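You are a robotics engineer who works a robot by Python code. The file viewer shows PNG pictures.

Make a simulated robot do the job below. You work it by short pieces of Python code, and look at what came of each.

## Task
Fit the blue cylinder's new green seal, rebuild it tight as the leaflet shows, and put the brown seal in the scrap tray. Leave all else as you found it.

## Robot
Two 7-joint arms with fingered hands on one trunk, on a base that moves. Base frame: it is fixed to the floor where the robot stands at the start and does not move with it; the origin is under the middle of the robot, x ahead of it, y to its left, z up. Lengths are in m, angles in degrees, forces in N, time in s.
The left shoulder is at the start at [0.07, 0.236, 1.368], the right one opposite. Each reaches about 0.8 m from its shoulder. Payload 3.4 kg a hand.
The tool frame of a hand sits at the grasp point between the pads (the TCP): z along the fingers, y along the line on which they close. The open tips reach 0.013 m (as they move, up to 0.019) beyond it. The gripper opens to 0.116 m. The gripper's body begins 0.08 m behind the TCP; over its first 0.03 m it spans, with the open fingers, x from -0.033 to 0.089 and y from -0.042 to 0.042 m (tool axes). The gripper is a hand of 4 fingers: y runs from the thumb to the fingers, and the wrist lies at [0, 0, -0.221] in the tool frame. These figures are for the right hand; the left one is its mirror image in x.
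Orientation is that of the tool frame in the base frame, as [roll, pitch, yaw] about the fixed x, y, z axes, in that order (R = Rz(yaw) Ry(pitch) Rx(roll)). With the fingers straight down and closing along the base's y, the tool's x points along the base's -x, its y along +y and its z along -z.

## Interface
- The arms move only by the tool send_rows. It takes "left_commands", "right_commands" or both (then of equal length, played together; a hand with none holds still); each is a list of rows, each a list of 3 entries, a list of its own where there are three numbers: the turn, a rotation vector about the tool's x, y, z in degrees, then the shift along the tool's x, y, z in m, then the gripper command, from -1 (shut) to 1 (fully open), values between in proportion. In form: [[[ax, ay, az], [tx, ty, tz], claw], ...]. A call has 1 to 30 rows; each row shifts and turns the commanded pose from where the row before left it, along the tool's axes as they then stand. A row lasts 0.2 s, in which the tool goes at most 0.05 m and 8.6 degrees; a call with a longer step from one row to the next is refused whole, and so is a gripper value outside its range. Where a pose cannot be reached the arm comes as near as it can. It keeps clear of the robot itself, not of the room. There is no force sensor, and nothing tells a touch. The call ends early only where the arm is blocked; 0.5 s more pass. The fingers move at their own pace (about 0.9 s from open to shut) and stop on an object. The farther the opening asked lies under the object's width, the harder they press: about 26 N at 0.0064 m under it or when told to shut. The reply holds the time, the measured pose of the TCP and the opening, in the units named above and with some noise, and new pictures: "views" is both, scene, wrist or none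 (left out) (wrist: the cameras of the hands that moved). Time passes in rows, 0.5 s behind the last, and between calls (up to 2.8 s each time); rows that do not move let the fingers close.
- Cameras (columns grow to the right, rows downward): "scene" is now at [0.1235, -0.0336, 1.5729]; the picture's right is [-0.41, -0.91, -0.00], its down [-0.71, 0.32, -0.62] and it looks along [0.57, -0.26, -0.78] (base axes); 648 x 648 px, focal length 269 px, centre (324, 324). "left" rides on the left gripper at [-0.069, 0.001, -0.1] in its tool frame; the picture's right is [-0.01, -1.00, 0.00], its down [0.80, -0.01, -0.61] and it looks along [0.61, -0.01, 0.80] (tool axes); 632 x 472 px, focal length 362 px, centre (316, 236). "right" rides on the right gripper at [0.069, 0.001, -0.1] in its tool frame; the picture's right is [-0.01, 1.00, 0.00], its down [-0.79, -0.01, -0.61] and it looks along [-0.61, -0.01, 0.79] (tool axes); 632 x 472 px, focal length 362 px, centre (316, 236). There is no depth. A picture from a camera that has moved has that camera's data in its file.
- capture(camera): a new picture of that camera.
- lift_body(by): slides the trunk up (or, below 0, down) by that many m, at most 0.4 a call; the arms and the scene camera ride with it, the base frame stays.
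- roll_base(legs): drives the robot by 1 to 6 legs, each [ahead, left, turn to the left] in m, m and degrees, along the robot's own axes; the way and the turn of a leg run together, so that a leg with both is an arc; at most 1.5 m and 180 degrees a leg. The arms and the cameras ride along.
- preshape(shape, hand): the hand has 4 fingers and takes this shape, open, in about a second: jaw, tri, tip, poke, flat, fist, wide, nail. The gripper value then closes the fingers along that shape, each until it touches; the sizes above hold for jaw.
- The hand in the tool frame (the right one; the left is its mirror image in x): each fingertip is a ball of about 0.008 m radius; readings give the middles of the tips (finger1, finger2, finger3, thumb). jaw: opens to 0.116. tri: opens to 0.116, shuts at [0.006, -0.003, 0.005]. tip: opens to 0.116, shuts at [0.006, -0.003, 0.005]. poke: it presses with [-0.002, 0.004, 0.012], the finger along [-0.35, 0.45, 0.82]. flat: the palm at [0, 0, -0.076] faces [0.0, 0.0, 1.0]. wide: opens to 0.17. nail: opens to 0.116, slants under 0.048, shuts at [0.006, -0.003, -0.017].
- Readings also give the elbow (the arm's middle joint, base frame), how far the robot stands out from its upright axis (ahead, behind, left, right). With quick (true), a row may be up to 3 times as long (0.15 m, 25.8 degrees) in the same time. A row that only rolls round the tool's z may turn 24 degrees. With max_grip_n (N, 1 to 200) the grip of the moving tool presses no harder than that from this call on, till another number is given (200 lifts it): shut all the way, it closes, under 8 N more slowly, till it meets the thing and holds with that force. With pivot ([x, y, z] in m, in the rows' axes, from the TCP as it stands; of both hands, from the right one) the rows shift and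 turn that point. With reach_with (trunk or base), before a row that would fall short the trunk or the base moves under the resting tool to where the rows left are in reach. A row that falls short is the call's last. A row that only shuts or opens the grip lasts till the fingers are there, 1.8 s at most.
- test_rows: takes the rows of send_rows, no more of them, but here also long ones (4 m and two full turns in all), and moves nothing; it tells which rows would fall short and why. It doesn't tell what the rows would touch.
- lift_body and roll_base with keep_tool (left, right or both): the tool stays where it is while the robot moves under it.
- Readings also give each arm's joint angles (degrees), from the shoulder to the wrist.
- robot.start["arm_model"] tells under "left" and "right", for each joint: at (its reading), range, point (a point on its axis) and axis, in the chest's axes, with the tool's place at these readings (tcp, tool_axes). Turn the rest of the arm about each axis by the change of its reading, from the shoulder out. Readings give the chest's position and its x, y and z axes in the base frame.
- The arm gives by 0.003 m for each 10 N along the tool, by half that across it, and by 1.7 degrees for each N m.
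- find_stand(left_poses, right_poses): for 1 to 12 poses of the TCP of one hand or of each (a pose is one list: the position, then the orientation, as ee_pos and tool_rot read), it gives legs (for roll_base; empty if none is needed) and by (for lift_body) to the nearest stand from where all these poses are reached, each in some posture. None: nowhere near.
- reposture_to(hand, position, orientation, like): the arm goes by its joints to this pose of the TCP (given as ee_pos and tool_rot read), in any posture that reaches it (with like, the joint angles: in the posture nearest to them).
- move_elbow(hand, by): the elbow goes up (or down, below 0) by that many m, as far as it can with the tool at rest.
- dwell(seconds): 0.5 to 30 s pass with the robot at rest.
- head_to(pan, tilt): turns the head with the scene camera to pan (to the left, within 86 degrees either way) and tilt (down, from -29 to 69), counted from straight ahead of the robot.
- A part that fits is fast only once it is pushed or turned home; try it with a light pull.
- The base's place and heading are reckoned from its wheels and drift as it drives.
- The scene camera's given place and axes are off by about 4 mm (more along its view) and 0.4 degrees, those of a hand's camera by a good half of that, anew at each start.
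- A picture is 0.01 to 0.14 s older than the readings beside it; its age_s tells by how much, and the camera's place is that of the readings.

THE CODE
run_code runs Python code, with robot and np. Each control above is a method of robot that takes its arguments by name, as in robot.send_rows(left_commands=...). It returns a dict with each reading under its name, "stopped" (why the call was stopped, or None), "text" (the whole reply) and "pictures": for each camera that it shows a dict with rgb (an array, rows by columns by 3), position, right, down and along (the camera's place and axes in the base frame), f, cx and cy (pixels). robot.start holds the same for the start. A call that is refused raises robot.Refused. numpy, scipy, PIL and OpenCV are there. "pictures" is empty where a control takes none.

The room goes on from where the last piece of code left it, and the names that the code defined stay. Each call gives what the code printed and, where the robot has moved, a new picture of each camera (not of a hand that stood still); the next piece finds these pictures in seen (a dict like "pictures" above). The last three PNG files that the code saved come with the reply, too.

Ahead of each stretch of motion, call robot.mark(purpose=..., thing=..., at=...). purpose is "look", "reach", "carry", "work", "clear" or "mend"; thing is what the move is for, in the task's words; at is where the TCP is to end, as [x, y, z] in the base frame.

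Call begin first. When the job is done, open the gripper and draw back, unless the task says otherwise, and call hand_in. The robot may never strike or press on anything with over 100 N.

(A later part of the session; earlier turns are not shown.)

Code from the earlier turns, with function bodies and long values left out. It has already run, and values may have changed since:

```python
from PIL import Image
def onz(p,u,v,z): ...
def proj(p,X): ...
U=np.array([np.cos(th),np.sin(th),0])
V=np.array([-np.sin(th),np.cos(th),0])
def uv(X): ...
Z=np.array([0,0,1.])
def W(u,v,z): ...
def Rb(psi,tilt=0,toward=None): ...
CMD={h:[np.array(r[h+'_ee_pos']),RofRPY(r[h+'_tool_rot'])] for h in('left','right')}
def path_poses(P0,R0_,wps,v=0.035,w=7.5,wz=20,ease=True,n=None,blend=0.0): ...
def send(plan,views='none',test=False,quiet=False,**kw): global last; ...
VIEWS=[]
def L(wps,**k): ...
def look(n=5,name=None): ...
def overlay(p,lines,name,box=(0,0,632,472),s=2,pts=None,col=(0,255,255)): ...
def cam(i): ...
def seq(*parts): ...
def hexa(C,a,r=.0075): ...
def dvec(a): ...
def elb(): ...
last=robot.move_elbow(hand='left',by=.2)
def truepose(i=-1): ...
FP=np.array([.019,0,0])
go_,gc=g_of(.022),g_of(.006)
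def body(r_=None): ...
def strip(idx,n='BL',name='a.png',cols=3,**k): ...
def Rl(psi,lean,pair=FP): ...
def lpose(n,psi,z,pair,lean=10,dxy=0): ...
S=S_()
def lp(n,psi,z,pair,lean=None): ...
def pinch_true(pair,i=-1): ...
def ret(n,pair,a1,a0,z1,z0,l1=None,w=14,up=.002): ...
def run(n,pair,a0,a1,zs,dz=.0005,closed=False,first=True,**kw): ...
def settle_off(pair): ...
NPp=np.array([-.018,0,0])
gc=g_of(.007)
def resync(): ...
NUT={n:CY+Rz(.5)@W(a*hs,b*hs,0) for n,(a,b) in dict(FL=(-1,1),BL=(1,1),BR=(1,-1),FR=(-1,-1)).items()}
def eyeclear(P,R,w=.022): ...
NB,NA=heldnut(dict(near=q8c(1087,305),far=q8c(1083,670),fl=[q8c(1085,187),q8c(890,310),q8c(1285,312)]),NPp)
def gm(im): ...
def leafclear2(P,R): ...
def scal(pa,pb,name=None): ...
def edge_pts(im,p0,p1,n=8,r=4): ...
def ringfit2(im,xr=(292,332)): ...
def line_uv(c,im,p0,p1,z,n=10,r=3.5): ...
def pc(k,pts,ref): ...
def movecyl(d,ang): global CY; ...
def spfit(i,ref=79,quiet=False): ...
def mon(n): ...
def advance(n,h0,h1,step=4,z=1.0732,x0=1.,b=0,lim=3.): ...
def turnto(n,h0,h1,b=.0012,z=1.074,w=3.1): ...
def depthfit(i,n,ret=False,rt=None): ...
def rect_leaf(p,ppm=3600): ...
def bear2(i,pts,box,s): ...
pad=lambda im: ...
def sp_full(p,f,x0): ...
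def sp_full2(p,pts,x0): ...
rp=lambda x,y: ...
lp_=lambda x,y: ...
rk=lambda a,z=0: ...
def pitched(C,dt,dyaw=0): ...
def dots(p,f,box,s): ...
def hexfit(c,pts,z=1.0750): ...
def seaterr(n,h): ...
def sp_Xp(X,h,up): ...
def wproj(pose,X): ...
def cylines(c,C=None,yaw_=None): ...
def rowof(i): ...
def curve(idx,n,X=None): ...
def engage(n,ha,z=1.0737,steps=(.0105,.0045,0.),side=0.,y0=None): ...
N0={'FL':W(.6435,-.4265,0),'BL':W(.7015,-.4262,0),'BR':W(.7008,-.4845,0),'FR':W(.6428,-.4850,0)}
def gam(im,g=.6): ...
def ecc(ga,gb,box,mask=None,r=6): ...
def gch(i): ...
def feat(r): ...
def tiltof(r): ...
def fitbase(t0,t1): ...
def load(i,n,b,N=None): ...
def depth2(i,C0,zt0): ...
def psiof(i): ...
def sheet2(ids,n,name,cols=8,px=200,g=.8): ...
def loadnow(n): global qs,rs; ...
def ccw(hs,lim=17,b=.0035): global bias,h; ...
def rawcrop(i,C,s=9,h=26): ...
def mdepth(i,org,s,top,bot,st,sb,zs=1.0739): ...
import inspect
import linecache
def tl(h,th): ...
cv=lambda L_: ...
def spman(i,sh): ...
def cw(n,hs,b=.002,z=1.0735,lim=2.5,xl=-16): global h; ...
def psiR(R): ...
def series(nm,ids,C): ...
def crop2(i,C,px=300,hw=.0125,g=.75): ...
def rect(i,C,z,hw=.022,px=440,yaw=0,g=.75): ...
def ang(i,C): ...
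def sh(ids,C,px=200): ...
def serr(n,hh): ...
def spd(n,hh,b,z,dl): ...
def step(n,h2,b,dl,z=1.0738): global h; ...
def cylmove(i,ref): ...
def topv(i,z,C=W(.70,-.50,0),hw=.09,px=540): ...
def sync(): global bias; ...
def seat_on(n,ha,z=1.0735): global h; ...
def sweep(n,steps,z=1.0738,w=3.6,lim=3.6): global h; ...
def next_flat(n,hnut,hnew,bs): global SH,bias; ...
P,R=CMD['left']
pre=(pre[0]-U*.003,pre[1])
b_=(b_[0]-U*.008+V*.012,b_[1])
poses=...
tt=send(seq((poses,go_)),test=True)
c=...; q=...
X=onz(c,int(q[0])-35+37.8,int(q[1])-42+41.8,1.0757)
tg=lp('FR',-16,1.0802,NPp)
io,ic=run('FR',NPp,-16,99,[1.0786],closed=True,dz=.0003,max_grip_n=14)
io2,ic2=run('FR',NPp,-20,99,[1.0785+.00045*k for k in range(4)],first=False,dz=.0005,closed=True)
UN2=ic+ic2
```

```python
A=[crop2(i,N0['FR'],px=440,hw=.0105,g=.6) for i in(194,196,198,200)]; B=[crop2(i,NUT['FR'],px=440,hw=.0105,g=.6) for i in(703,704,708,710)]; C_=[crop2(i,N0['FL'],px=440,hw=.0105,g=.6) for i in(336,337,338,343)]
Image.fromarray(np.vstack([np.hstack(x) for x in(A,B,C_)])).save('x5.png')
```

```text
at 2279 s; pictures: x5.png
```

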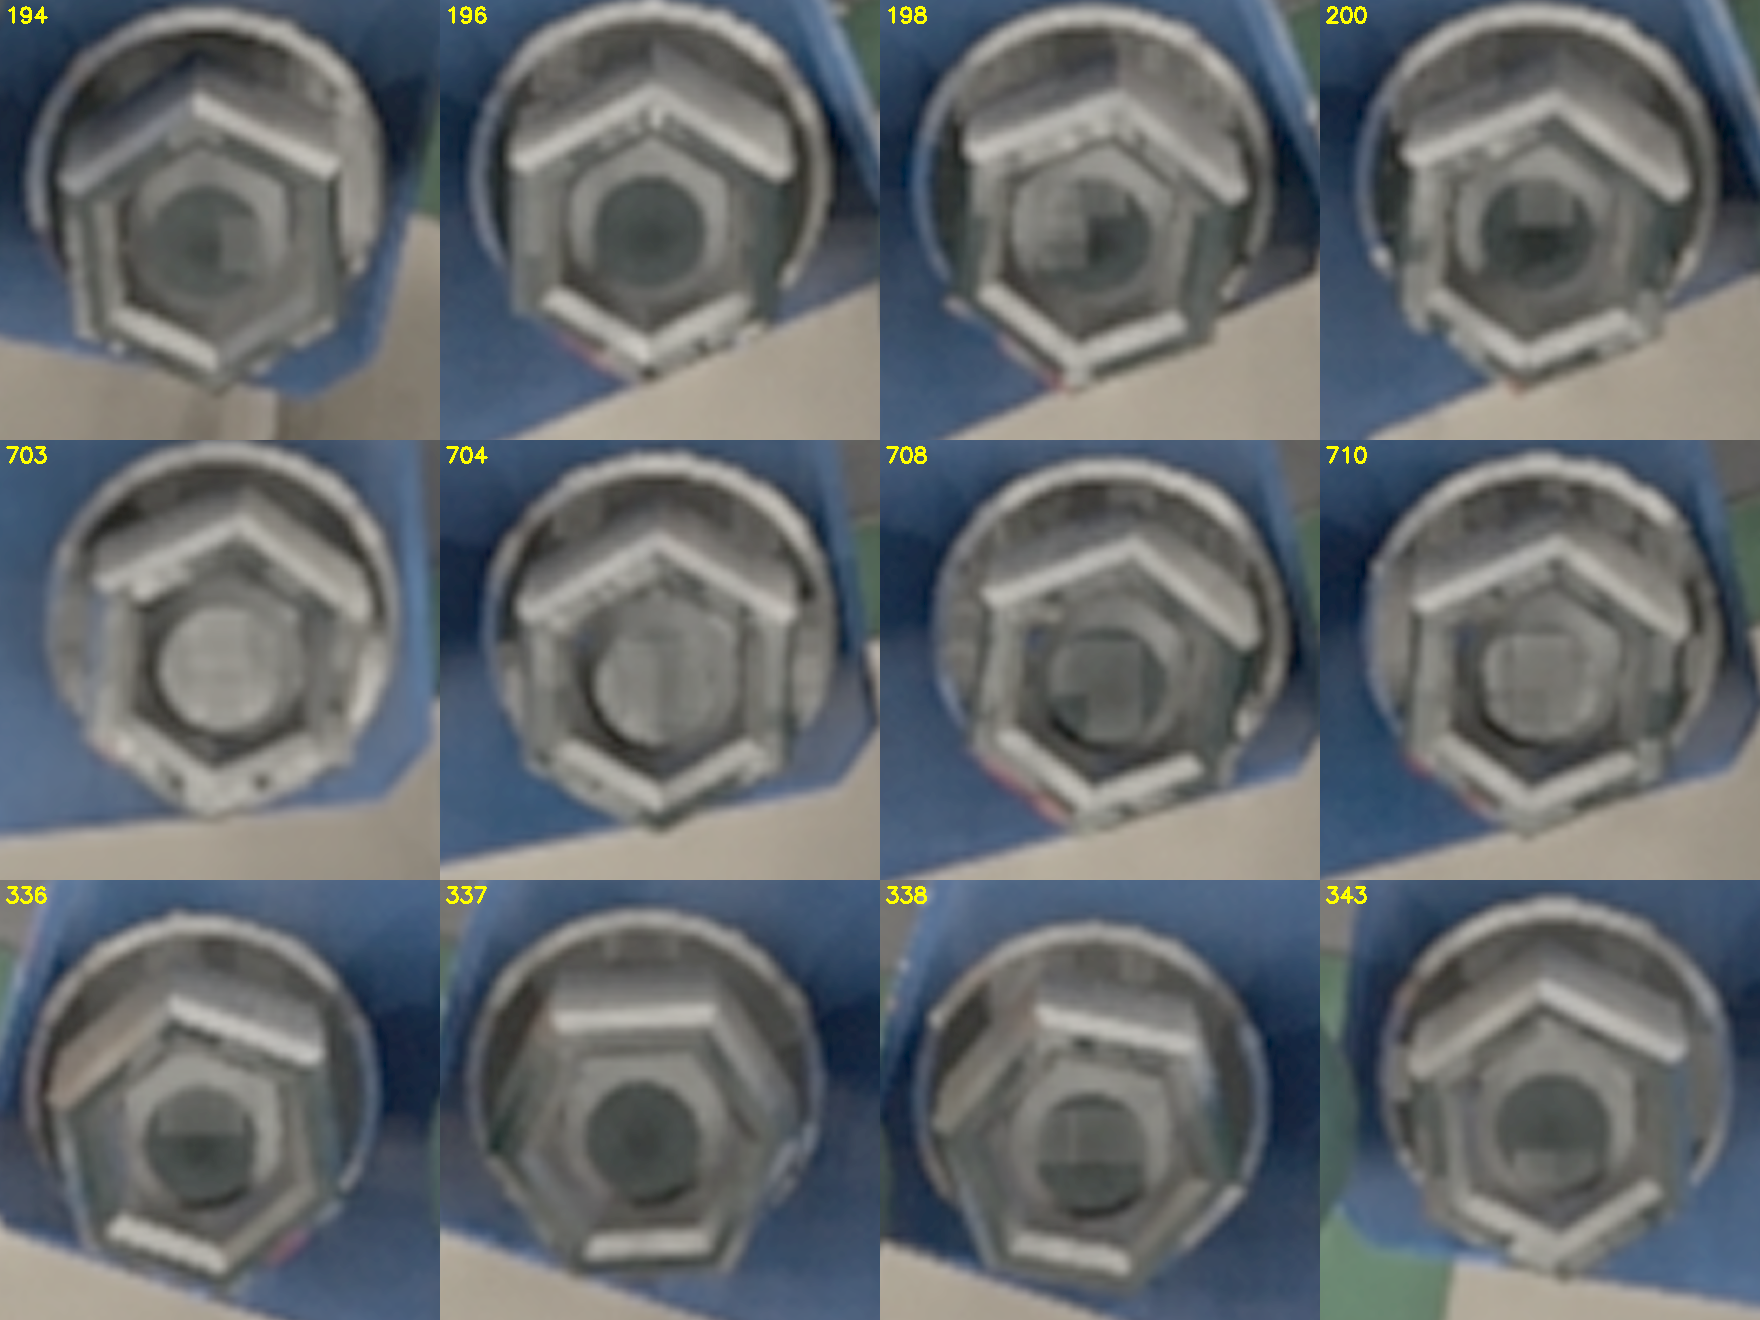

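```python
io2,ic2=run('FR',NPp,-20,99,[1.0802+.00047*k for k in range(7)],first=False,dz=.0005,closed=True); strip(ic2,'FR',h=32,z=1.080,cols=4,s=5,name='x6.png'); UN2+=ic2
print([tuple(float(v) for v in depth2(i,NUT['FR'],0)) for i in ic2])
```

```text
view 714
  t 2286.8 off [ 0.5 -2.5  1.4] end [  -0.    -0.4 1081. ] gap 7.4 mid -0.7 tilt [ 2.4 -0.9]
view 715
view 716
  t 2294.8 off [ 1.2 -2.9  1.6] end [  -1.3    1.6 1081.3] gap 7.2 mid 0.5 tilt [ 2.7 -0.6]
view 717
view 718
  t 2302.8 off [ 0.3 -3.1  1.5] end [   0.8    0.6 1082.2] gap 9.0 mid 0.5 tilt [ 3. -1.]
view 719
view 720
  t 2310.8 off [ 0.6 -3.4  1.4] end [   0.1   -1.1 1081.9] gap 7.0 mid 0.5 tilt [ 2.6 -1.2]
view 721
view 722
  t 2318.7 off [ 1.4 -3.8  0.8] end [   1.    -0.8 1081.4] gap 7.1 mid 0.0 tilt [ 3.1 -0.6]
view 723
view 724
  t 2326.6 off [ 1.1 -4.9  1.4] end [  -0.6   -0.1 1082.7] gap 6.9 mid -0.0 tilt [ 3.3 -0.9]
view 725
view 726
  t 2334.4 off [ 0.9 -4.1  1. ] end [   0.9    1.6 1083.9] gap 8.7 mid 0.8 tilt [ 3.3 -1.1]
view 727
[(715.0, 33.0, 3.28, -0.52, 2.114, 31.0), (717.0, 37.0, 4.07, -0.46, 2.162, 34.0), (719.0, 35.0, 4.66, -0.69, 2.186, 33.0), (721.0, 35.0, 5.06, -0.71, 2.255, 30.0), (723.0, 37.0, 5.55, -0.52, 2.245, 30.0), (725.0, 37.0, 5.71, -0.79, 2.317, 30.0), (727.0, 36.0, 6.14, -0.91, 2.281, 32.0)]
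at 2334 s; pictures: scene, left, x6.png
```

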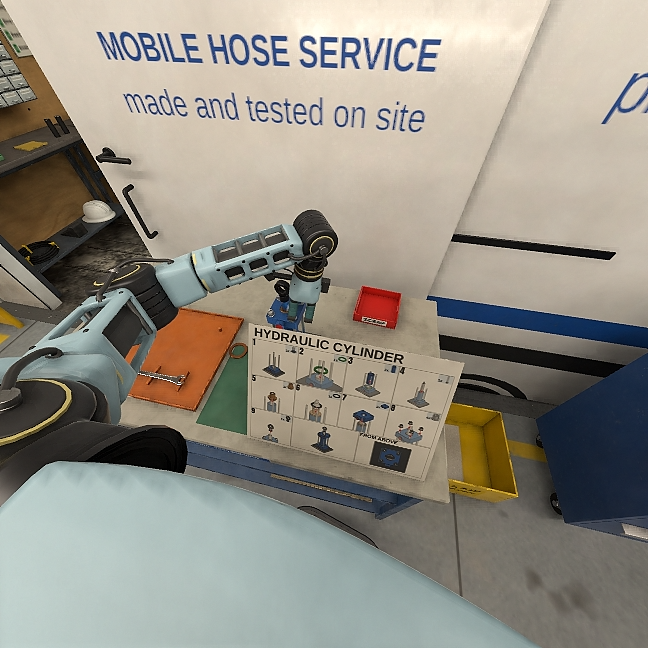

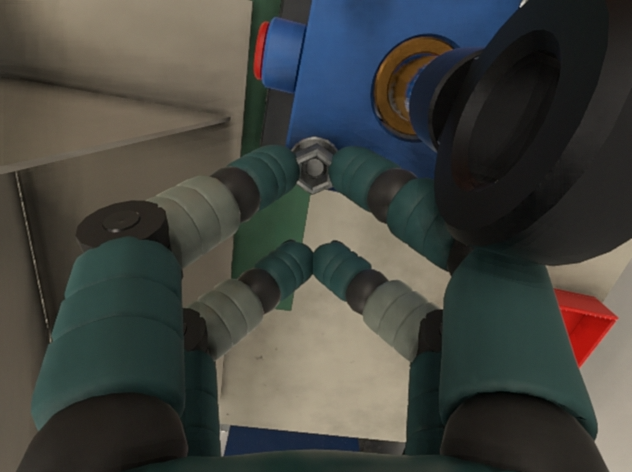

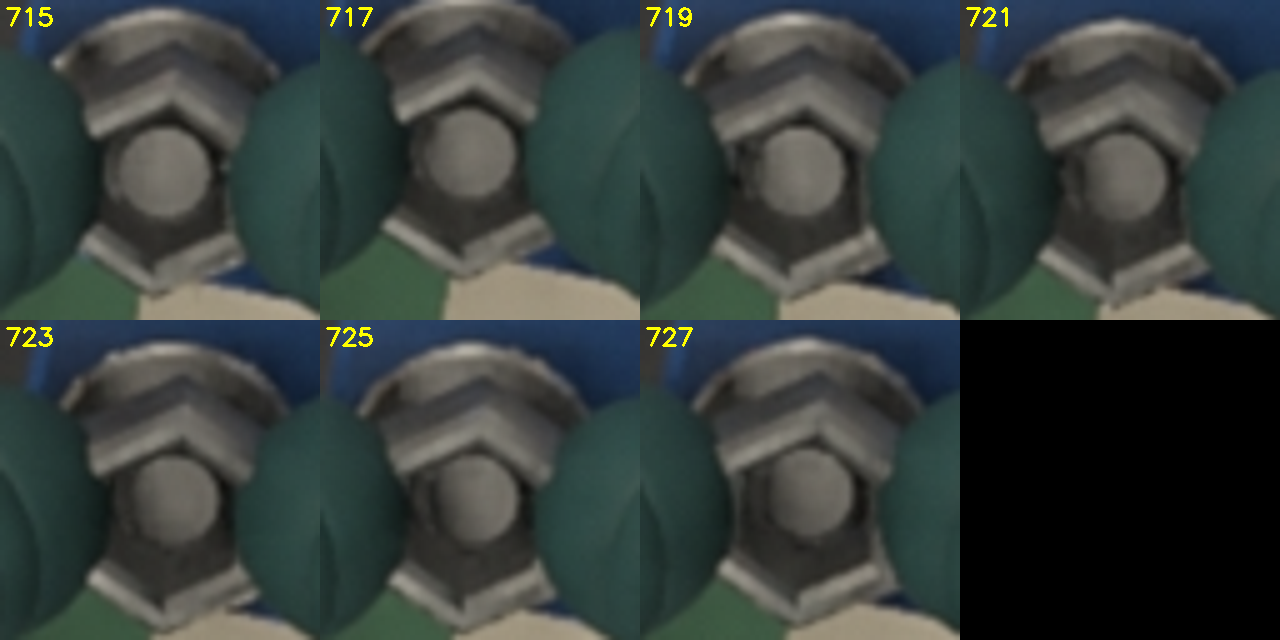

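```python
io2,ic2=run('FR',NPp,-20,99,[1.0834,1.0838],first=False,dz=.0006,closed=True); UN2+=ic2
P,R=CMD['left']; L([(P+Z*.002,R)],n=2,quiet=True); look(4); body(); print(last['left_fingertips']); i=len(VIEWS)-1
strip(ic2+[i],'FR',h=36,z=1.081,cols=3,s=6,name='x7.png'); print([tuple(float(v) for v in depth2(k,NUT['FR'],0)) for k in ic2+[i]],[uv(pinch_true(NPp,k)).round(4) for k in ic2+[i]])
print([tuple(float(v) for v in depth2(k,NUT['FR'],0)) for k in (594,596,598,600,601)],[uv(pinch_true(NPp,k)).round(4) for k in (600,601)])
```

```text
view 728
  t 2342.5 off [ 0.9 -4.1  1.1] end [   1.2    0.8 1085.1] gap 7.9 mid 0.4 tilt [ 2.7 -1.1]
view 729
view 730
  t 2350.3 off [ 0.1 -5.4  1.1] end [   1.1   -0.6 1084.2] gap 6.8 mid -0.5 tilt [ 2.9 -1.2]
view 731
view 732
2350.9 err [-0.6  4.4 -1.4] chest [ 0.1178 -0.6522  1.3637] [-0.0331, -0.6636, -24.9] tilt [ 2.7 -1.2]
[[-0.0186, 0.0109, 0.0034], [0.0195, 0.0049, 0.0012], [0.0191, -0.0063, 0.0022], [-0.0195, -0.0119, 0.0026]]
[(729.0, 12.0, -0.95, 0.33, 2.682, 12.0), (731.0, 13.0, -1.71, 0.94, 2.459, 18.0), (732.0, 34.0, -1.31, 0.83, 2.533, 13.0)] [array([ 0.6445, -0.4806,  1.0844]), array([ 0.6437, -0.482 ,  1.0849]), array([ 0.644 , -0.4817,  1.0859])]
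[(594.0, 36.0, 5.92, -0.63, 2.292, 26.0), (596.0, 31.0, 6.08, -0.91, 2.364, 29.0), (598.0, 37.0, 6.37, -0.54, 2.372, 34.0), (600.0, 19.0, -3.87, -0.99, 1.999, 19.0), (601.0, 19.0, -6.59, 1.67, 2.071, 16.0)] [array([ 0.6437, -0.4807,  1.0841]), array([ 0.6443, -0.4807,  1.0867])]
at 2351 s; pictures: scene, left, x7.png
```

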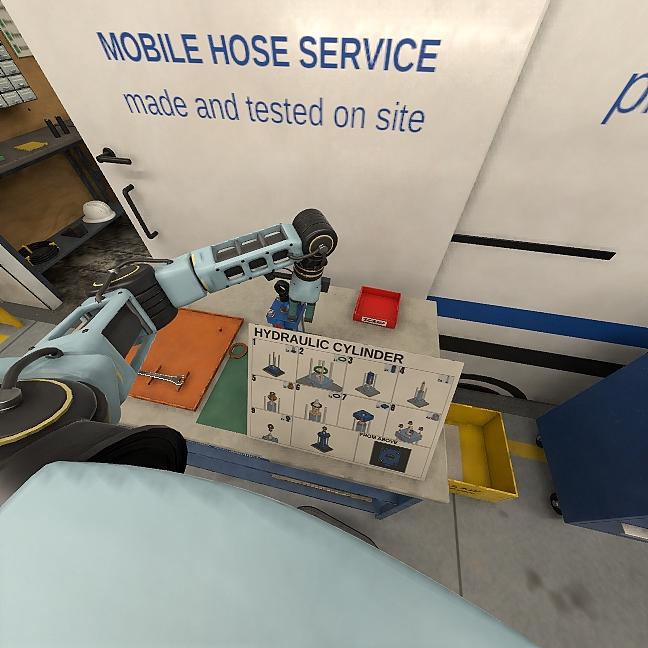

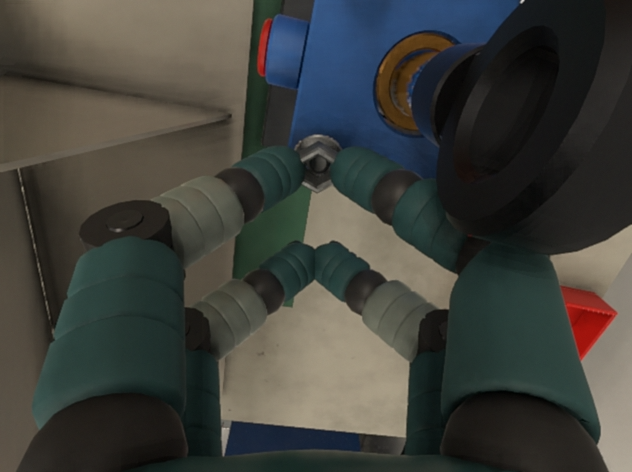

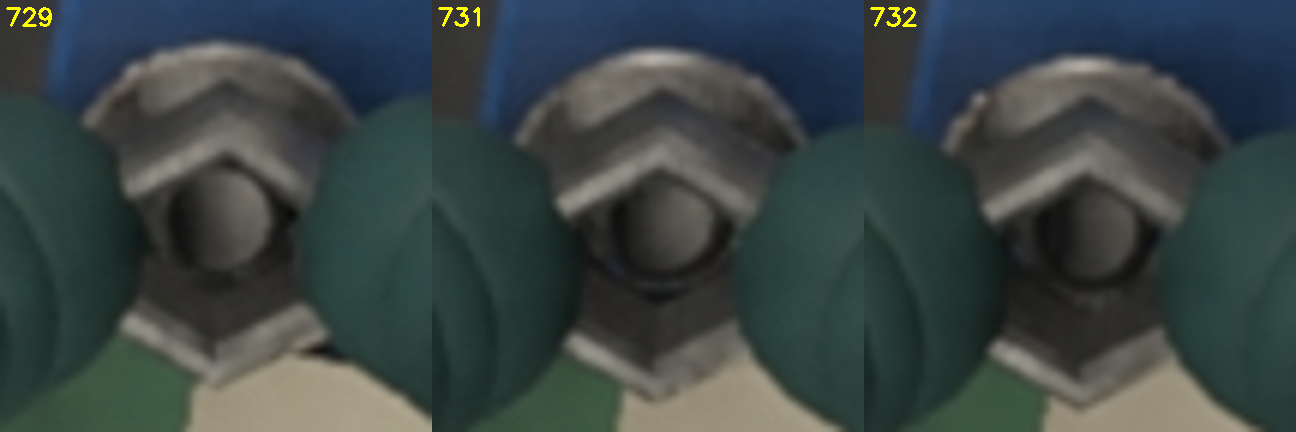

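```python
print([(a_,[eyeclear(*lp('FR',a_,z,NPp)) for z in(1.085,1.090,1.098)]) for a_ in(99,94,88,80)])
for k in (293,294,295,320,323,324,349,350,381,382):
    v=VIEWS[k]; P,R=truepose(k); print(k,uv(P+R@(NB if k>340 else NB*[-1,1,1])).round(4),np.round(np.array(v['tips'])[:,1]*1000,1))
print(NB,NPp,FP); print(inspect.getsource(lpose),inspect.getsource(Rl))
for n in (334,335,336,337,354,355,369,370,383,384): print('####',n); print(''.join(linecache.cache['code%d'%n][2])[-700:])
```

```text
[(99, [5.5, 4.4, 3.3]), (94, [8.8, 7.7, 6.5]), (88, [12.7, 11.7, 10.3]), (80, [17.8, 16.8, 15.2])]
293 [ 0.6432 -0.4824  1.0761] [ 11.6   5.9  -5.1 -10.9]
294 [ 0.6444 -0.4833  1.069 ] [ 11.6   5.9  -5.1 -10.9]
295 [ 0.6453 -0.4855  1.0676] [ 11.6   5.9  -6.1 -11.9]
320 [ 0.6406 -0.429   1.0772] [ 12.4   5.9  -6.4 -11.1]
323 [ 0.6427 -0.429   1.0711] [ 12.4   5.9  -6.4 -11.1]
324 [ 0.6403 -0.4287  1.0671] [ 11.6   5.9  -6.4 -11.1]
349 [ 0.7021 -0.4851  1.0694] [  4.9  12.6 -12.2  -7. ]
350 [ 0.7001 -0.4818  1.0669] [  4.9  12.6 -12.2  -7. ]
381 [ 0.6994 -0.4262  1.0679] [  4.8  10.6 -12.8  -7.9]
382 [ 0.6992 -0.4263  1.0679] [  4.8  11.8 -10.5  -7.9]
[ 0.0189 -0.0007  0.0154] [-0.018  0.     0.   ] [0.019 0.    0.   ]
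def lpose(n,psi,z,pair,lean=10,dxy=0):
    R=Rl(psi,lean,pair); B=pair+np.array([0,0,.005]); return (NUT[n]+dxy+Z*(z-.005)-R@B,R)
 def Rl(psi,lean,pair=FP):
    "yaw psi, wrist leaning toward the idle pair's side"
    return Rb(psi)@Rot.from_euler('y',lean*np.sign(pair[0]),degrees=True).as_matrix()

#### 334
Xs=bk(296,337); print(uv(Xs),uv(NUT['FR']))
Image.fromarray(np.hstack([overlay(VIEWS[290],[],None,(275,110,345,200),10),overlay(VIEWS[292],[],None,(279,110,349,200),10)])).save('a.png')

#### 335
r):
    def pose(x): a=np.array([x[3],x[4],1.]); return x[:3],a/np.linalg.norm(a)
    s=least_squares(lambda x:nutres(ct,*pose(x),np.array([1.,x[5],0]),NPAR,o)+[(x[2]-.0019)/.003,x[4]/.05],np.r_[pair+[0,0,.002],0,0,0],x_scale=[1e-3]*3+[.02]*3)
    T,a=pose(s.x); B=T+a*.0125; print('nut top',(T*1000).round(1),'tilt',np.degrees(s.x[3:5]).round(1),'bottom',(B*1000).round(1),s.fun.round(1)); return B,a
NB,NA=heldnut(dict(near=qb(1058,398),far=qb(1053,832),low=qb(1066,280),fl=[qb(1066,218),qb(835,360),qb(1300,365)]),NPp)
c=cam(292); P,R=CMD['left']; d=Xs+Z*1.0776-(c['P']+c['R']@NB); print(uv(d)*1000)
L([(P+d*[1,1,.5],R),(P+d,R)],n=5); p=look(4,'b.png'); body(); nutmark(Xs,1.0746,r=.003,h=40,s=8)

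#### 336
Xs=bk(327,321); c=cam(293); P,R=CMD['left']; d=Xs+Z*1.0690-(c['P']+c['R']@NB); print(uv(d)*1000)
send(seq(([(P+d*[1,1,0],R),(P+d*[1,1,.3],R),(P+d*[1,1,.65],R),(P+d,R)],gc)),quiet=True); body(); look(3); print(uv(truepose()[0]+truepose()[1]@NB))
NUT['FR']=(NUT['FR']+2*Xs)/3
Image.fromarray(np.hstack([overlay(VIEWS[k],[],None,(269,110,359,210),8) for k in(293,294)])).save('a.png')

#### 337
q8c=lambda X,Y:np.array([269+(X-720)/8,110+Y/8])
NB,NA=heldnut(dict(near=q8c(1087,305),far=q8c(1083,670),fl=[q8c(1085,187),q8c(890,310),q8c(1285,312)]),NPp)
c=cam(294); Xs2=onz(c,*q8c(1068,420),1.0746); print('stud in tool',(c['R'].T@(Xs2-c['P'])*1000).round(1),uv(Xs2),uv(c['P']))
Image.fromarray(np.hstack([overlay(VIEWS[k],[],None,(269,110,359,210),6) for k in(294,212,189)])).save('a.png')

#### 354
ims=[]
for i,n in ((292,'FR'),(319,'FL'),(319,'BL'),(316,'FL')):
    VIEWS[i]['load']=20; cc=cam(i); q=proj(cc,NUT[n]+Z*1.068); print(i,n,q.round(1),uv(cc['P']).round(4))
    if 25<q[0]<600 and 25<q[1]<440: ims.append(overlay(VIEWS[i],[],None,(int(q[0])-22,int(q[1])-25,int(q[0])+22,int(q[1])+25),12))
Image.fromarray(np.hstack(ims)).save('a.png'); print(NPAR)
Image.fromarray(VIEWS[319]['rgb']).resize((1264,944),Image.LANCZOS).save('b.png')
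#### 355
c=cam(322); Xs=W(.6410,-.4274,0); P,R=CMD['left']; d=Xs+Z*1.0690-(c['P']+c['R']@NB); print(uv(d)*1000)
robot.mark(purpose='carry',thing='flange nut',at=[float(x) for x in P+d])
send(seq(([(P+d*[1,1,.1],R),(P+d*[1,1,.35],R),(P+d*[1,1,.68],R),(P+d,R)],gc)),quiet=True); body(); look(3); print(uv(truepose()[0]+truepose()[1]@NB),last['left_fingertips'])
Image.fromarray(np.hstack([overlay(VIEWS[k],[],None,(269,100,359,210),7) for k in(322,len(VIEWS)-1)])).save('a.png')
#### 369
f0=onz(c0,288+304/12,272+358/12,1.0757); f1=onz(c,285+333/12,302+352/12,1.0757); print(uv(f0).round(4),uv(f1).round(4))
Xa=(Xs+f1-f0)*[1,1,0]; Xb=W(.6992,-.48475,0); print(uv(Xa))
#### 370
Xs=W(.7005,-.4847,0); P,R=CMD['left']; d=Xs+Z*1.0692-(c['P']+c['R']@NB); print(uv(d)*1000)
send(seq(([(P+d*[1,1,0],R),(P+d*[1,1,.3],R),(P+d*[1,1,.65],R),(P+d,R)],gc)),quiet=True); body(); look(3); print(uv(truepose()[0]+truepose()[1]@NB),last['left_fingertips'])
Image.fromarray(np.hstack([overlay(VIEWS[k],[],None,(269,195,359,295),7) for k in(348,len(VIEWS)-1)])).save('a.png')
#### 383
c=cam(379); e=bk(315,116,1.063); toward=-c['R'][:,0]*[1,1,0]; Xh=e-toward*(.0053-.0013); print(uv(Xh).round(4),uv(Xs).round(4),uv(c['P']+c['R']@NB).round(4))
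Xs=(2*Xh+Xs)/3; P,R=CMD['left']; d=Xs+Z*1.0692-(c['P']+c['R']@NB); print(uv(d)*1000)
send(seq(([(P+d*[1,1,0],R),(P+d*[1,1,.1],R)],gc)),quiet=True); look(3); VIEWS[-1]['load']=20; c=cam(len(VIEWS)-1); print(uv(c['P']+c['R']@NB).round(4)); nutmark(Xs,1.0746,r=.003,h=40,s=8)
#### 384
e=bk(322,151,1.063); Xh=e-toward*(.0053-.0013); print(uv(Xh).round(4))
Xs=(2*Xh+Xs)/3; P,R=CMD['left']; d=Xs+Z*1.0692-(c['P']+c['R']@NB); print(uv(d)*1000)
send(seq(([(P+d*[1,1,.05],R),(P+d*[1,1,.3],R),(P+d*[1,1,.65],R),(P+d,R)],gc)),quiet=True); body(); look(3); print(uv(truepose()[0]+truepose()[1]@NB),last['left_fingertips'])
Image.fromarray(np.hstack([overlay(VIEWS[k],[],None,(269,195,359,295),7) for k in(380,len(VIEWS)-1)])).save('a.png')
at 2351 s; pictures: none, as the robot has not moved
```

```python
settle_off(NPp)
up=[lp('FR',99,1.089,NPp),lp('FR',98.5,1.092,NPp),lp('FR',96,1.098,NPp),lp('FR',93,1.106,NPp),lp('FR',91,1.113,NPp),lp('FR',90,1.116,NPp)]
print([eyeclear(*q) for q in up],[leafclear2(*q)[0] for q in up])
robot.mark(purpose='mend',thing='front-right flange nut, lift it clear of its stud',at=[float(x) for x in up[-1][0]])
tt=send(seq((up,gc)),test=True)
if 'every row' in tt['text']:
    send(seq((up[:2],gc)),quiet=True); look(3); ft=np.array(last['left_fingertips']); gap=ft[0,1]-ft[3,1]-.016; print(gap,uv(pinch_true(NPp)))
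    if gap>.004:
        send(seq((up[2:],gc)),quiet=True); p=look(6); body(); print(last['left_fingertips'],uv(pinch_true(NPp)))
Image.fromarray(np.hstack([overlay(VIEWS[k],[],None,(269,110,369,230),5) for k in(732,-2,-1)])).save('x8.png')
```

```text
off [ 0.9 -5.3  1.6]
[4.7, 4.6, 5.3, 6.4, 7.0, 7.1] [44, 44, 45, 45, 46, 45]
every row is in reach
left fingertips at the last pose, as now bent (base frame): [[0.512, -0.606, 1.112], [0.51, -0.645, 1.108], [0.521, -0.647, 1.108], [0.535, -0.612, 1.113]]
view 733
0.0068000000000000005 [ 0.6436 -0.4816  1.0934]
view 734
2353.0 err [-1.9  5.2 -1.9] chest [ 0.1191 -0.6518  1.3648] [-0.0331, -0.6636, -24.9] tilt [ 2.7 -1.2]
[[-0.0193, 0.0099, 0.0043], [0.0195, 0.0049, 0.0012], [0.0191, -0.0063, 0.0022], [-0.0194, -0.0128, 0.0035]] [ 0.6443 -0.482   1.1166]
at 2353 s; pictures: scene, left, x8.png
```

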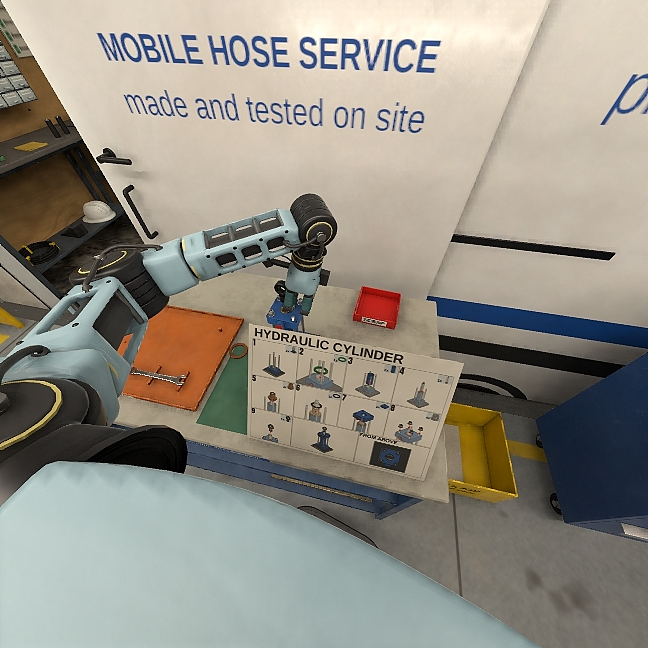

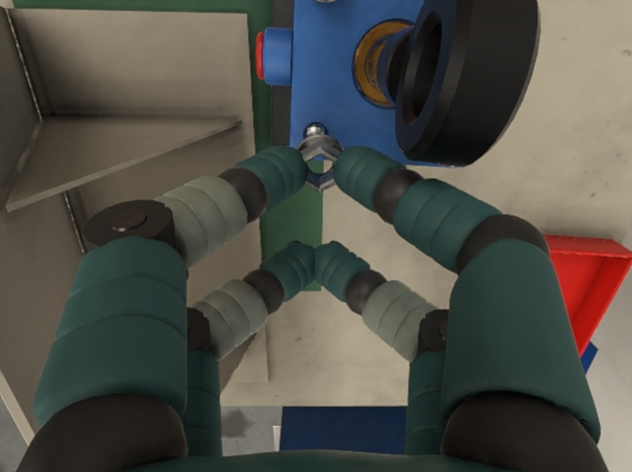

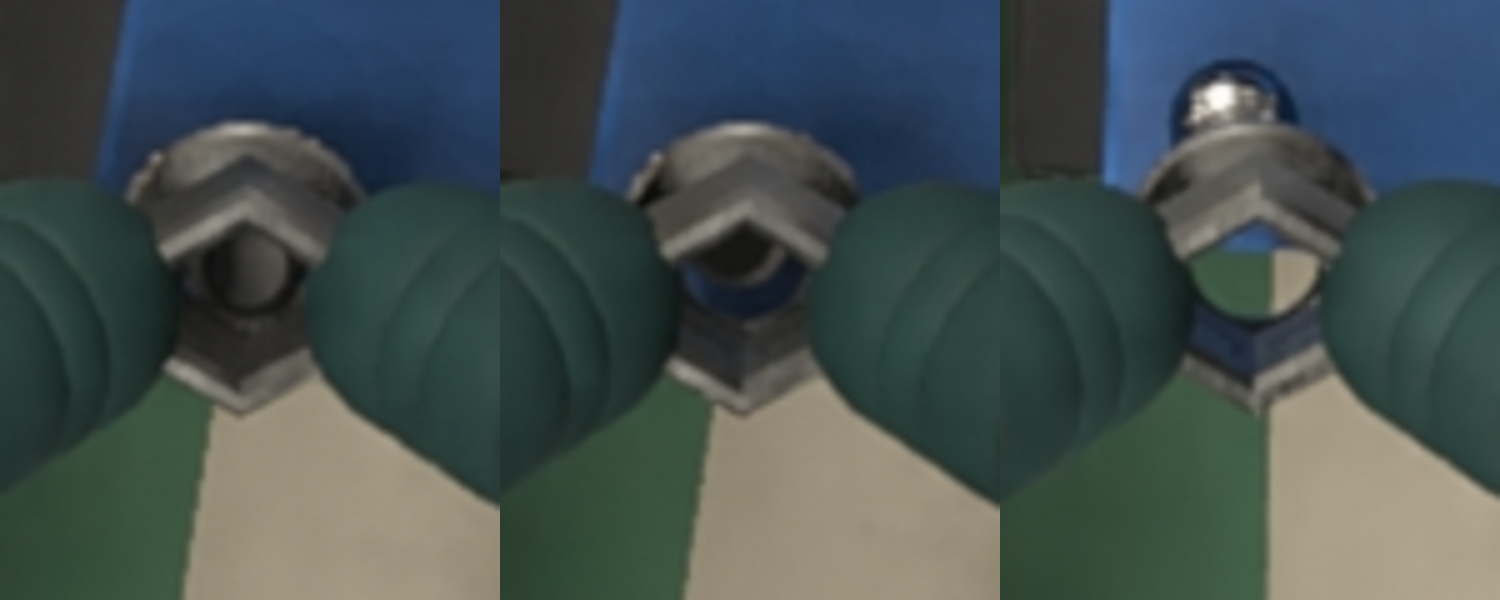

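```python
S.off=S.off+dvec(99+90)*.0006
dn=[lp('FR',91.5,1.113,NPp),lp('FR',94,1.106,NPp),lp('FR',97,1.099,NPp),lp('FR',99,1.094,NPp),lp('FR',99.5,1.092,NPp)]
robot.mark(purpose='mend',thing='front-right flange nut, start it afresh on its stud',at=[float(x) for x in lp('FR',-18,1.0838,NPp)[0]])
send(seq((dn,gc)),quiet=True); p=look(8); body(); print(last['left_fingertips'],uv(pinch_true(NPp)),uv(pinch_true(NPp,733)),uv(NUT['FR']))
Image.fromarray(np.hstack([gam(overlay(VIEWS[k],[],None,(284,125,354,205),8),.6) for k in(731,733,-1)])).save('x9.png')
```

```text
view 735
2354.3 err [-2.3  5.6 -1. ] chest [ 0.1189 -0.6521  1.3648] [-0.0331, -0.6636, -24.9] tilt [ 2.6 -1.4]
[[-0.0193, 0.0099, 0.0043], [0.0195, 0.0049, 0.0012], [0.0191, -0.0063, 0.0022], [-0.0194, -0.0128, 0.0035]] [ 0.6422 -0.4806  1.0931] [ 0.6436 -0.4816  1.0934] [ 0.6449 -0.4817  0.    ]
at 2354 s; pictures: scene, left, x9.png
```

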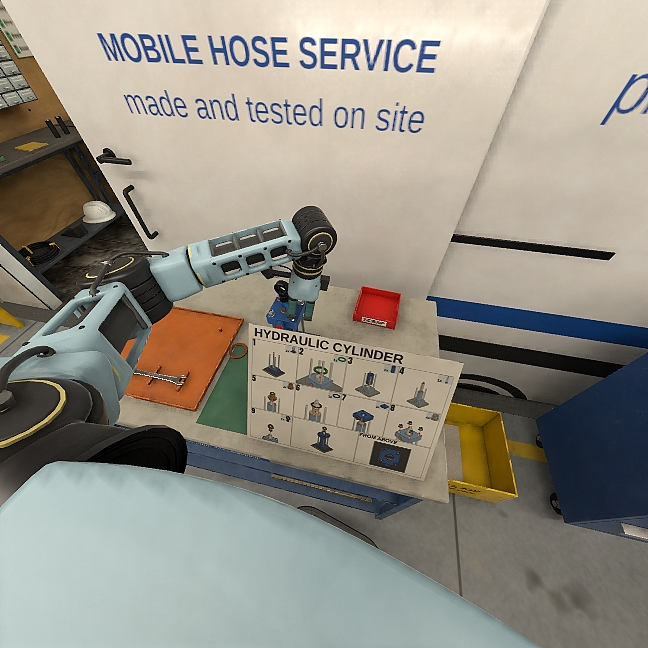

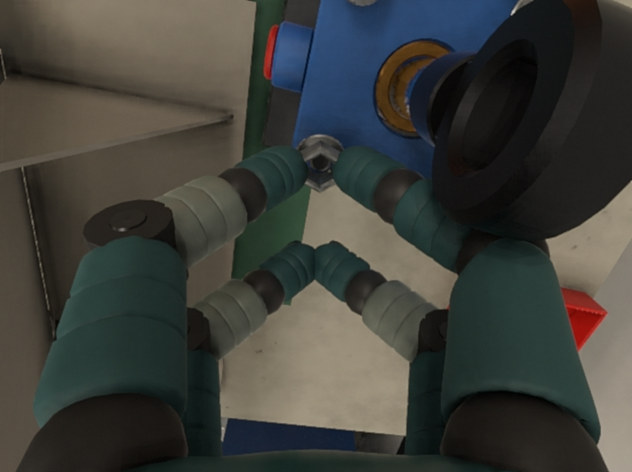

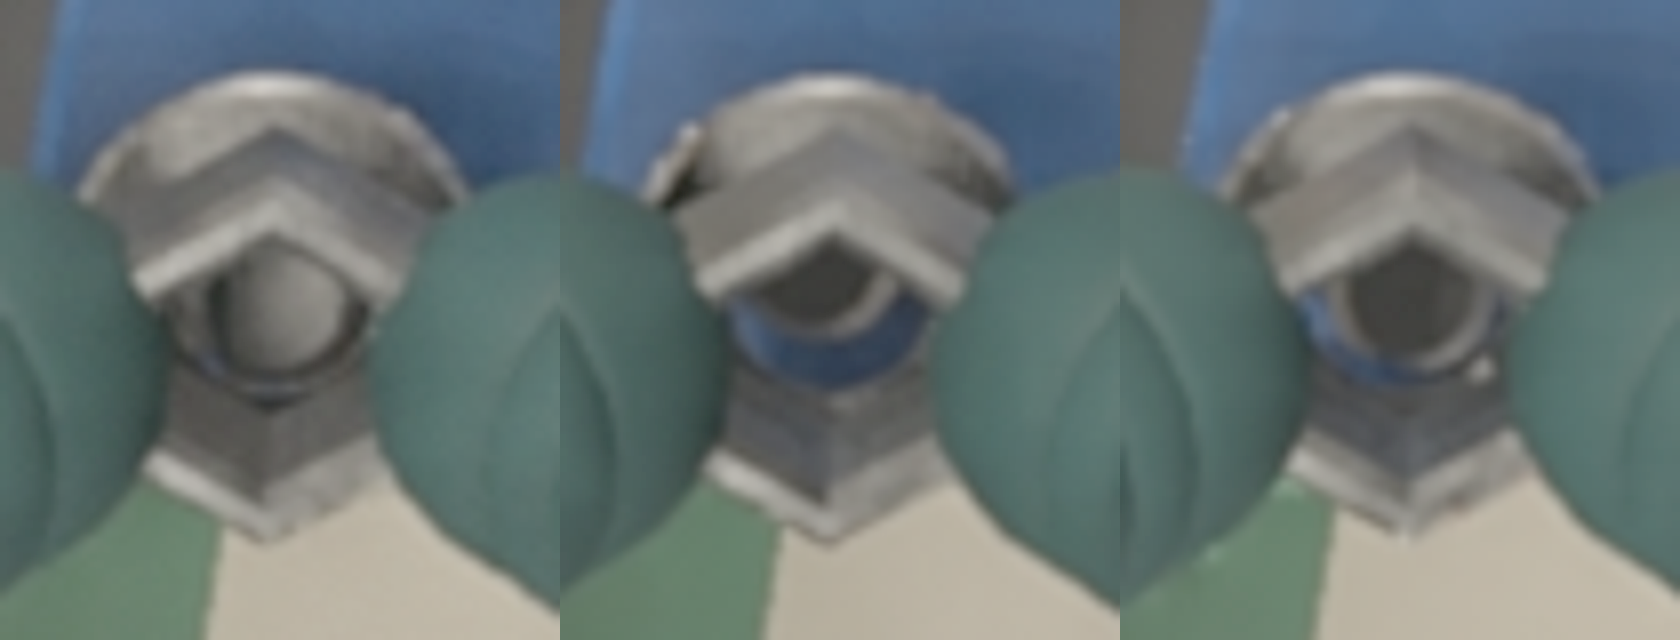

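```python
S.off=S.off-dvec(99.5)*.0013-Z*.0008
dn=[lp('FR',99.5,1.0915,NPp),lp('FR',100,1.0895,NPp),lp('FR',100,1.0873,NPp)]
send(seq((dn,gc)),quiet=True); p=look(8); body(); print(last['left_fingertips'],uv(pinch_true(NPp)),uv(pinch_true(NPp,731)))
Image.fromarray(np.hstack([gam(overlay(VIEWS[k],[],None,(284,125,354,205),8),.6) for k in(731,732,-1)])).save('y1.png')
```

```text
view 736
2355.2 err [-1.2  4.7 -0.1] chest [ 0.119  -0.6519  1.3648] [-0.0331, -0.6636, -24.9] tilt [ 2.7 -1.2]
[[-0.0193, 0.0099, 0.0043], [0.0195, 0.0049, 0.0012], [0.0191, -0.0063, 0.0022], [-0.0194, -0.0128, 0.0035]] [ 0.6445 -0.4839  1.0876] [ 0.6437 -0.482   1.0849]
at 2355 s; pictures: scene, left, y1.png
```

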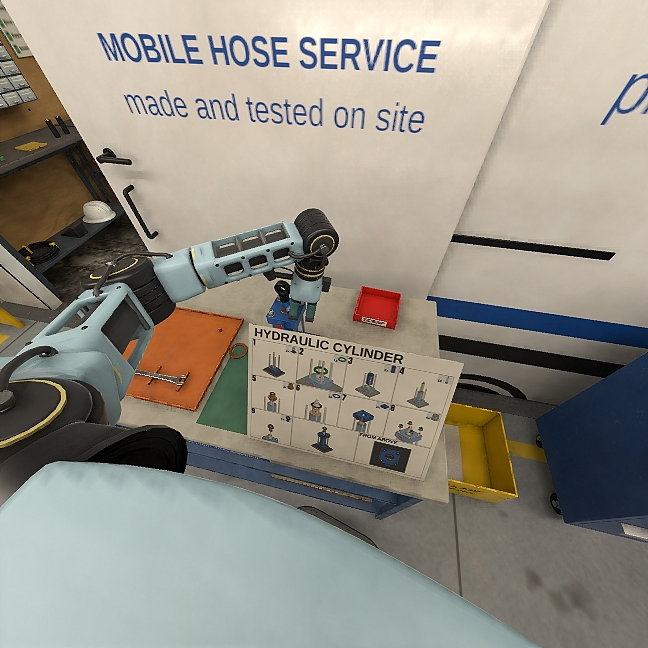

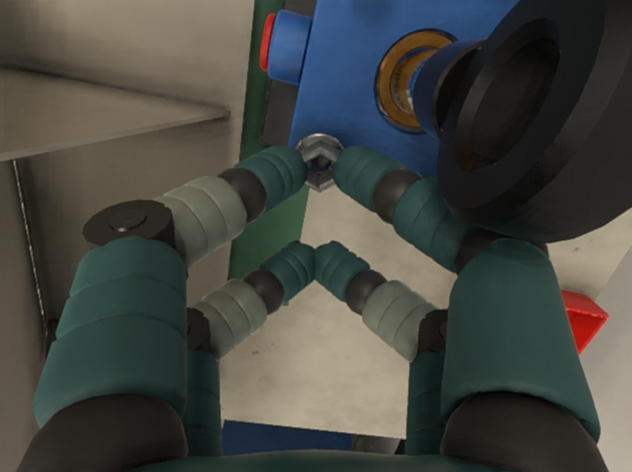

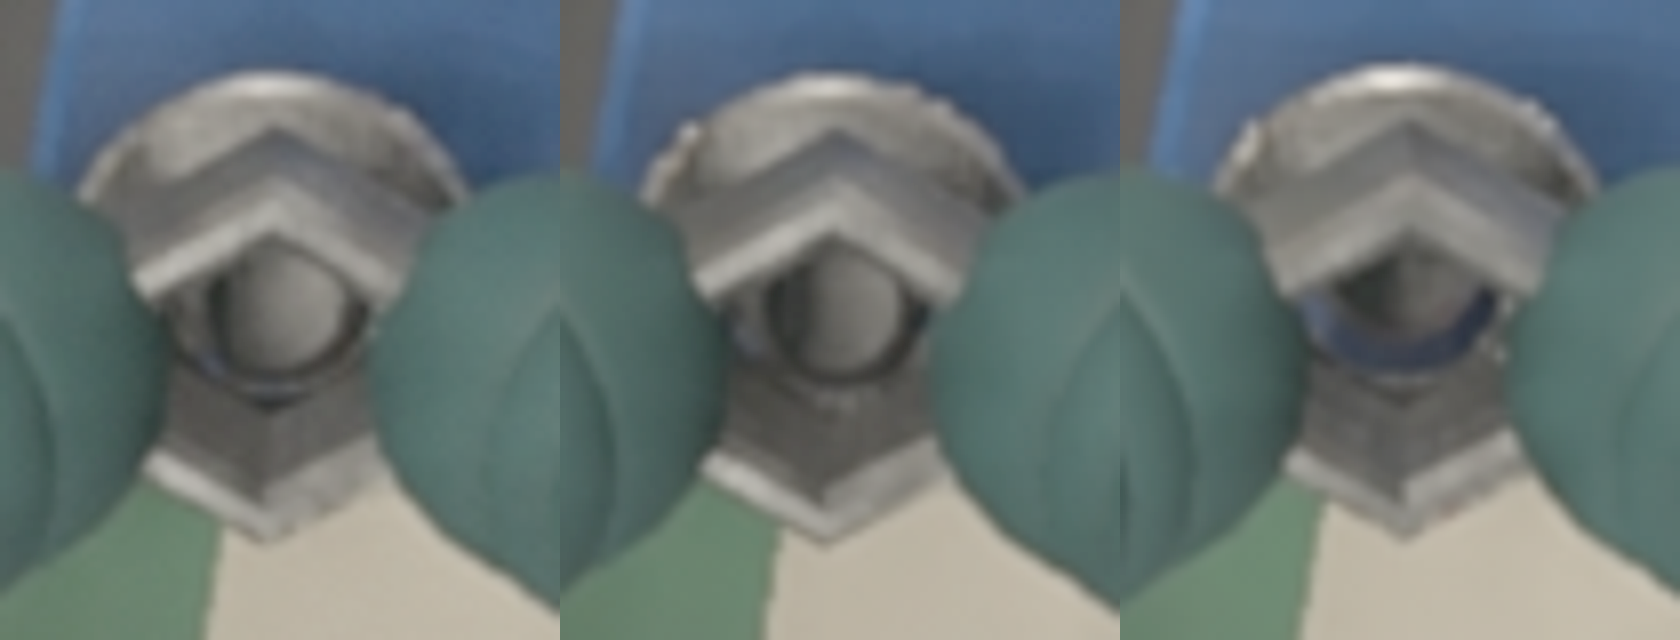

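```python
S.off=S.off+dvec(100)*.001
k=18; s_=np.arange(1,k+1)/k
ps=[lp('FR',100,1.0873,NPp)]+[lp('FR',100-118*x,1.0873-.0036*x,NPp) for x in s_]
send(seq((ps,gc)),quiet=True); p=look(6); body(); S.z=1.0837; print(last['left_fingertips'],uv(pinch_true(NPp)))
strip([603,len(VIEWS)-1],'FR',h=36,z=1.081,cols=2,s=7,name='y2.png')
```

```text
view 737
2359.6 err [ 0.7  5.8 -1.3] chest [ 0.1187 -0.6498  1.365 ] [-0.0331, -0.6636, -24.9] tilt [2.5 0. ]
[[-0.0185, 0.0116, 0.0041], [0.0195, 0.0049, 0.0012], [0.0191, -0.0063, 0.0022], [-0.0184, -0.012, 0.0043]] [ 0.6445 -0.4816  1.0833]
at 2360 s; pictures: scene, left, y2.png
```

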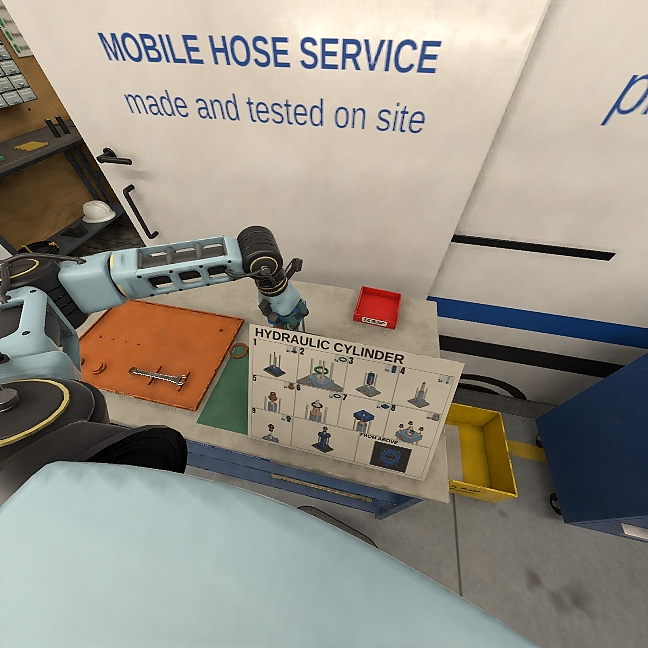

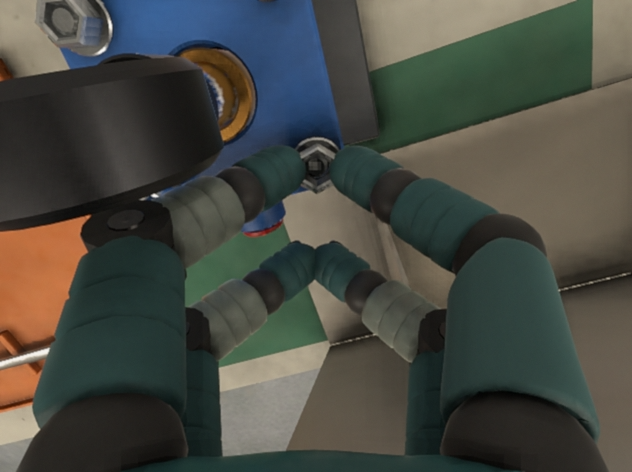

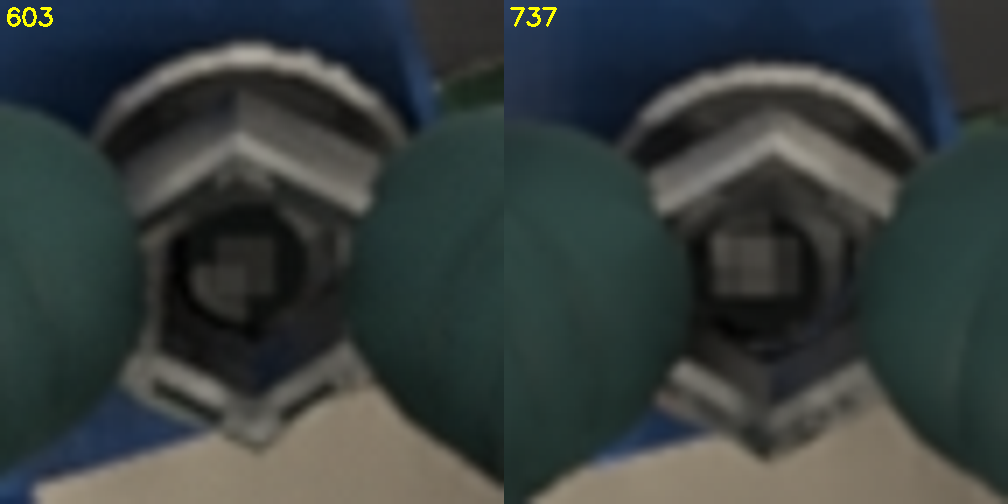

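```python
ret('FR',NPp,-18,100,1.0837,1.0845); look(8); body(); i=len(VIEWS)-1; R3=[i]; print(depth2(i,NUT['FR'],0),uv(pinch_true(NPp)))
CR=[rawcrop(k,C,s=9) for k,C in((296,N0['FR']),(602,NUT['FR']),(604,NUT['FR']),(i,NUT['FR']))]; Image.fromarray(np.hstack([c_[0] for c_ in CR])).save('y3.png')
```

```text
view 738
2363.0 err [-1.   5.1 -0.6] chest [ 0.1173 -0.6516  1.3642] [-0.0331, -0.6636, -24.9] tilt [ 2.8 -1.1]
(738, 41, 4.23, 0.32, np.float64(1.899), 41) [ 0.6431 -0.4815  1.0847]
at 2363 s; pictures: scene, left, y3.png
```

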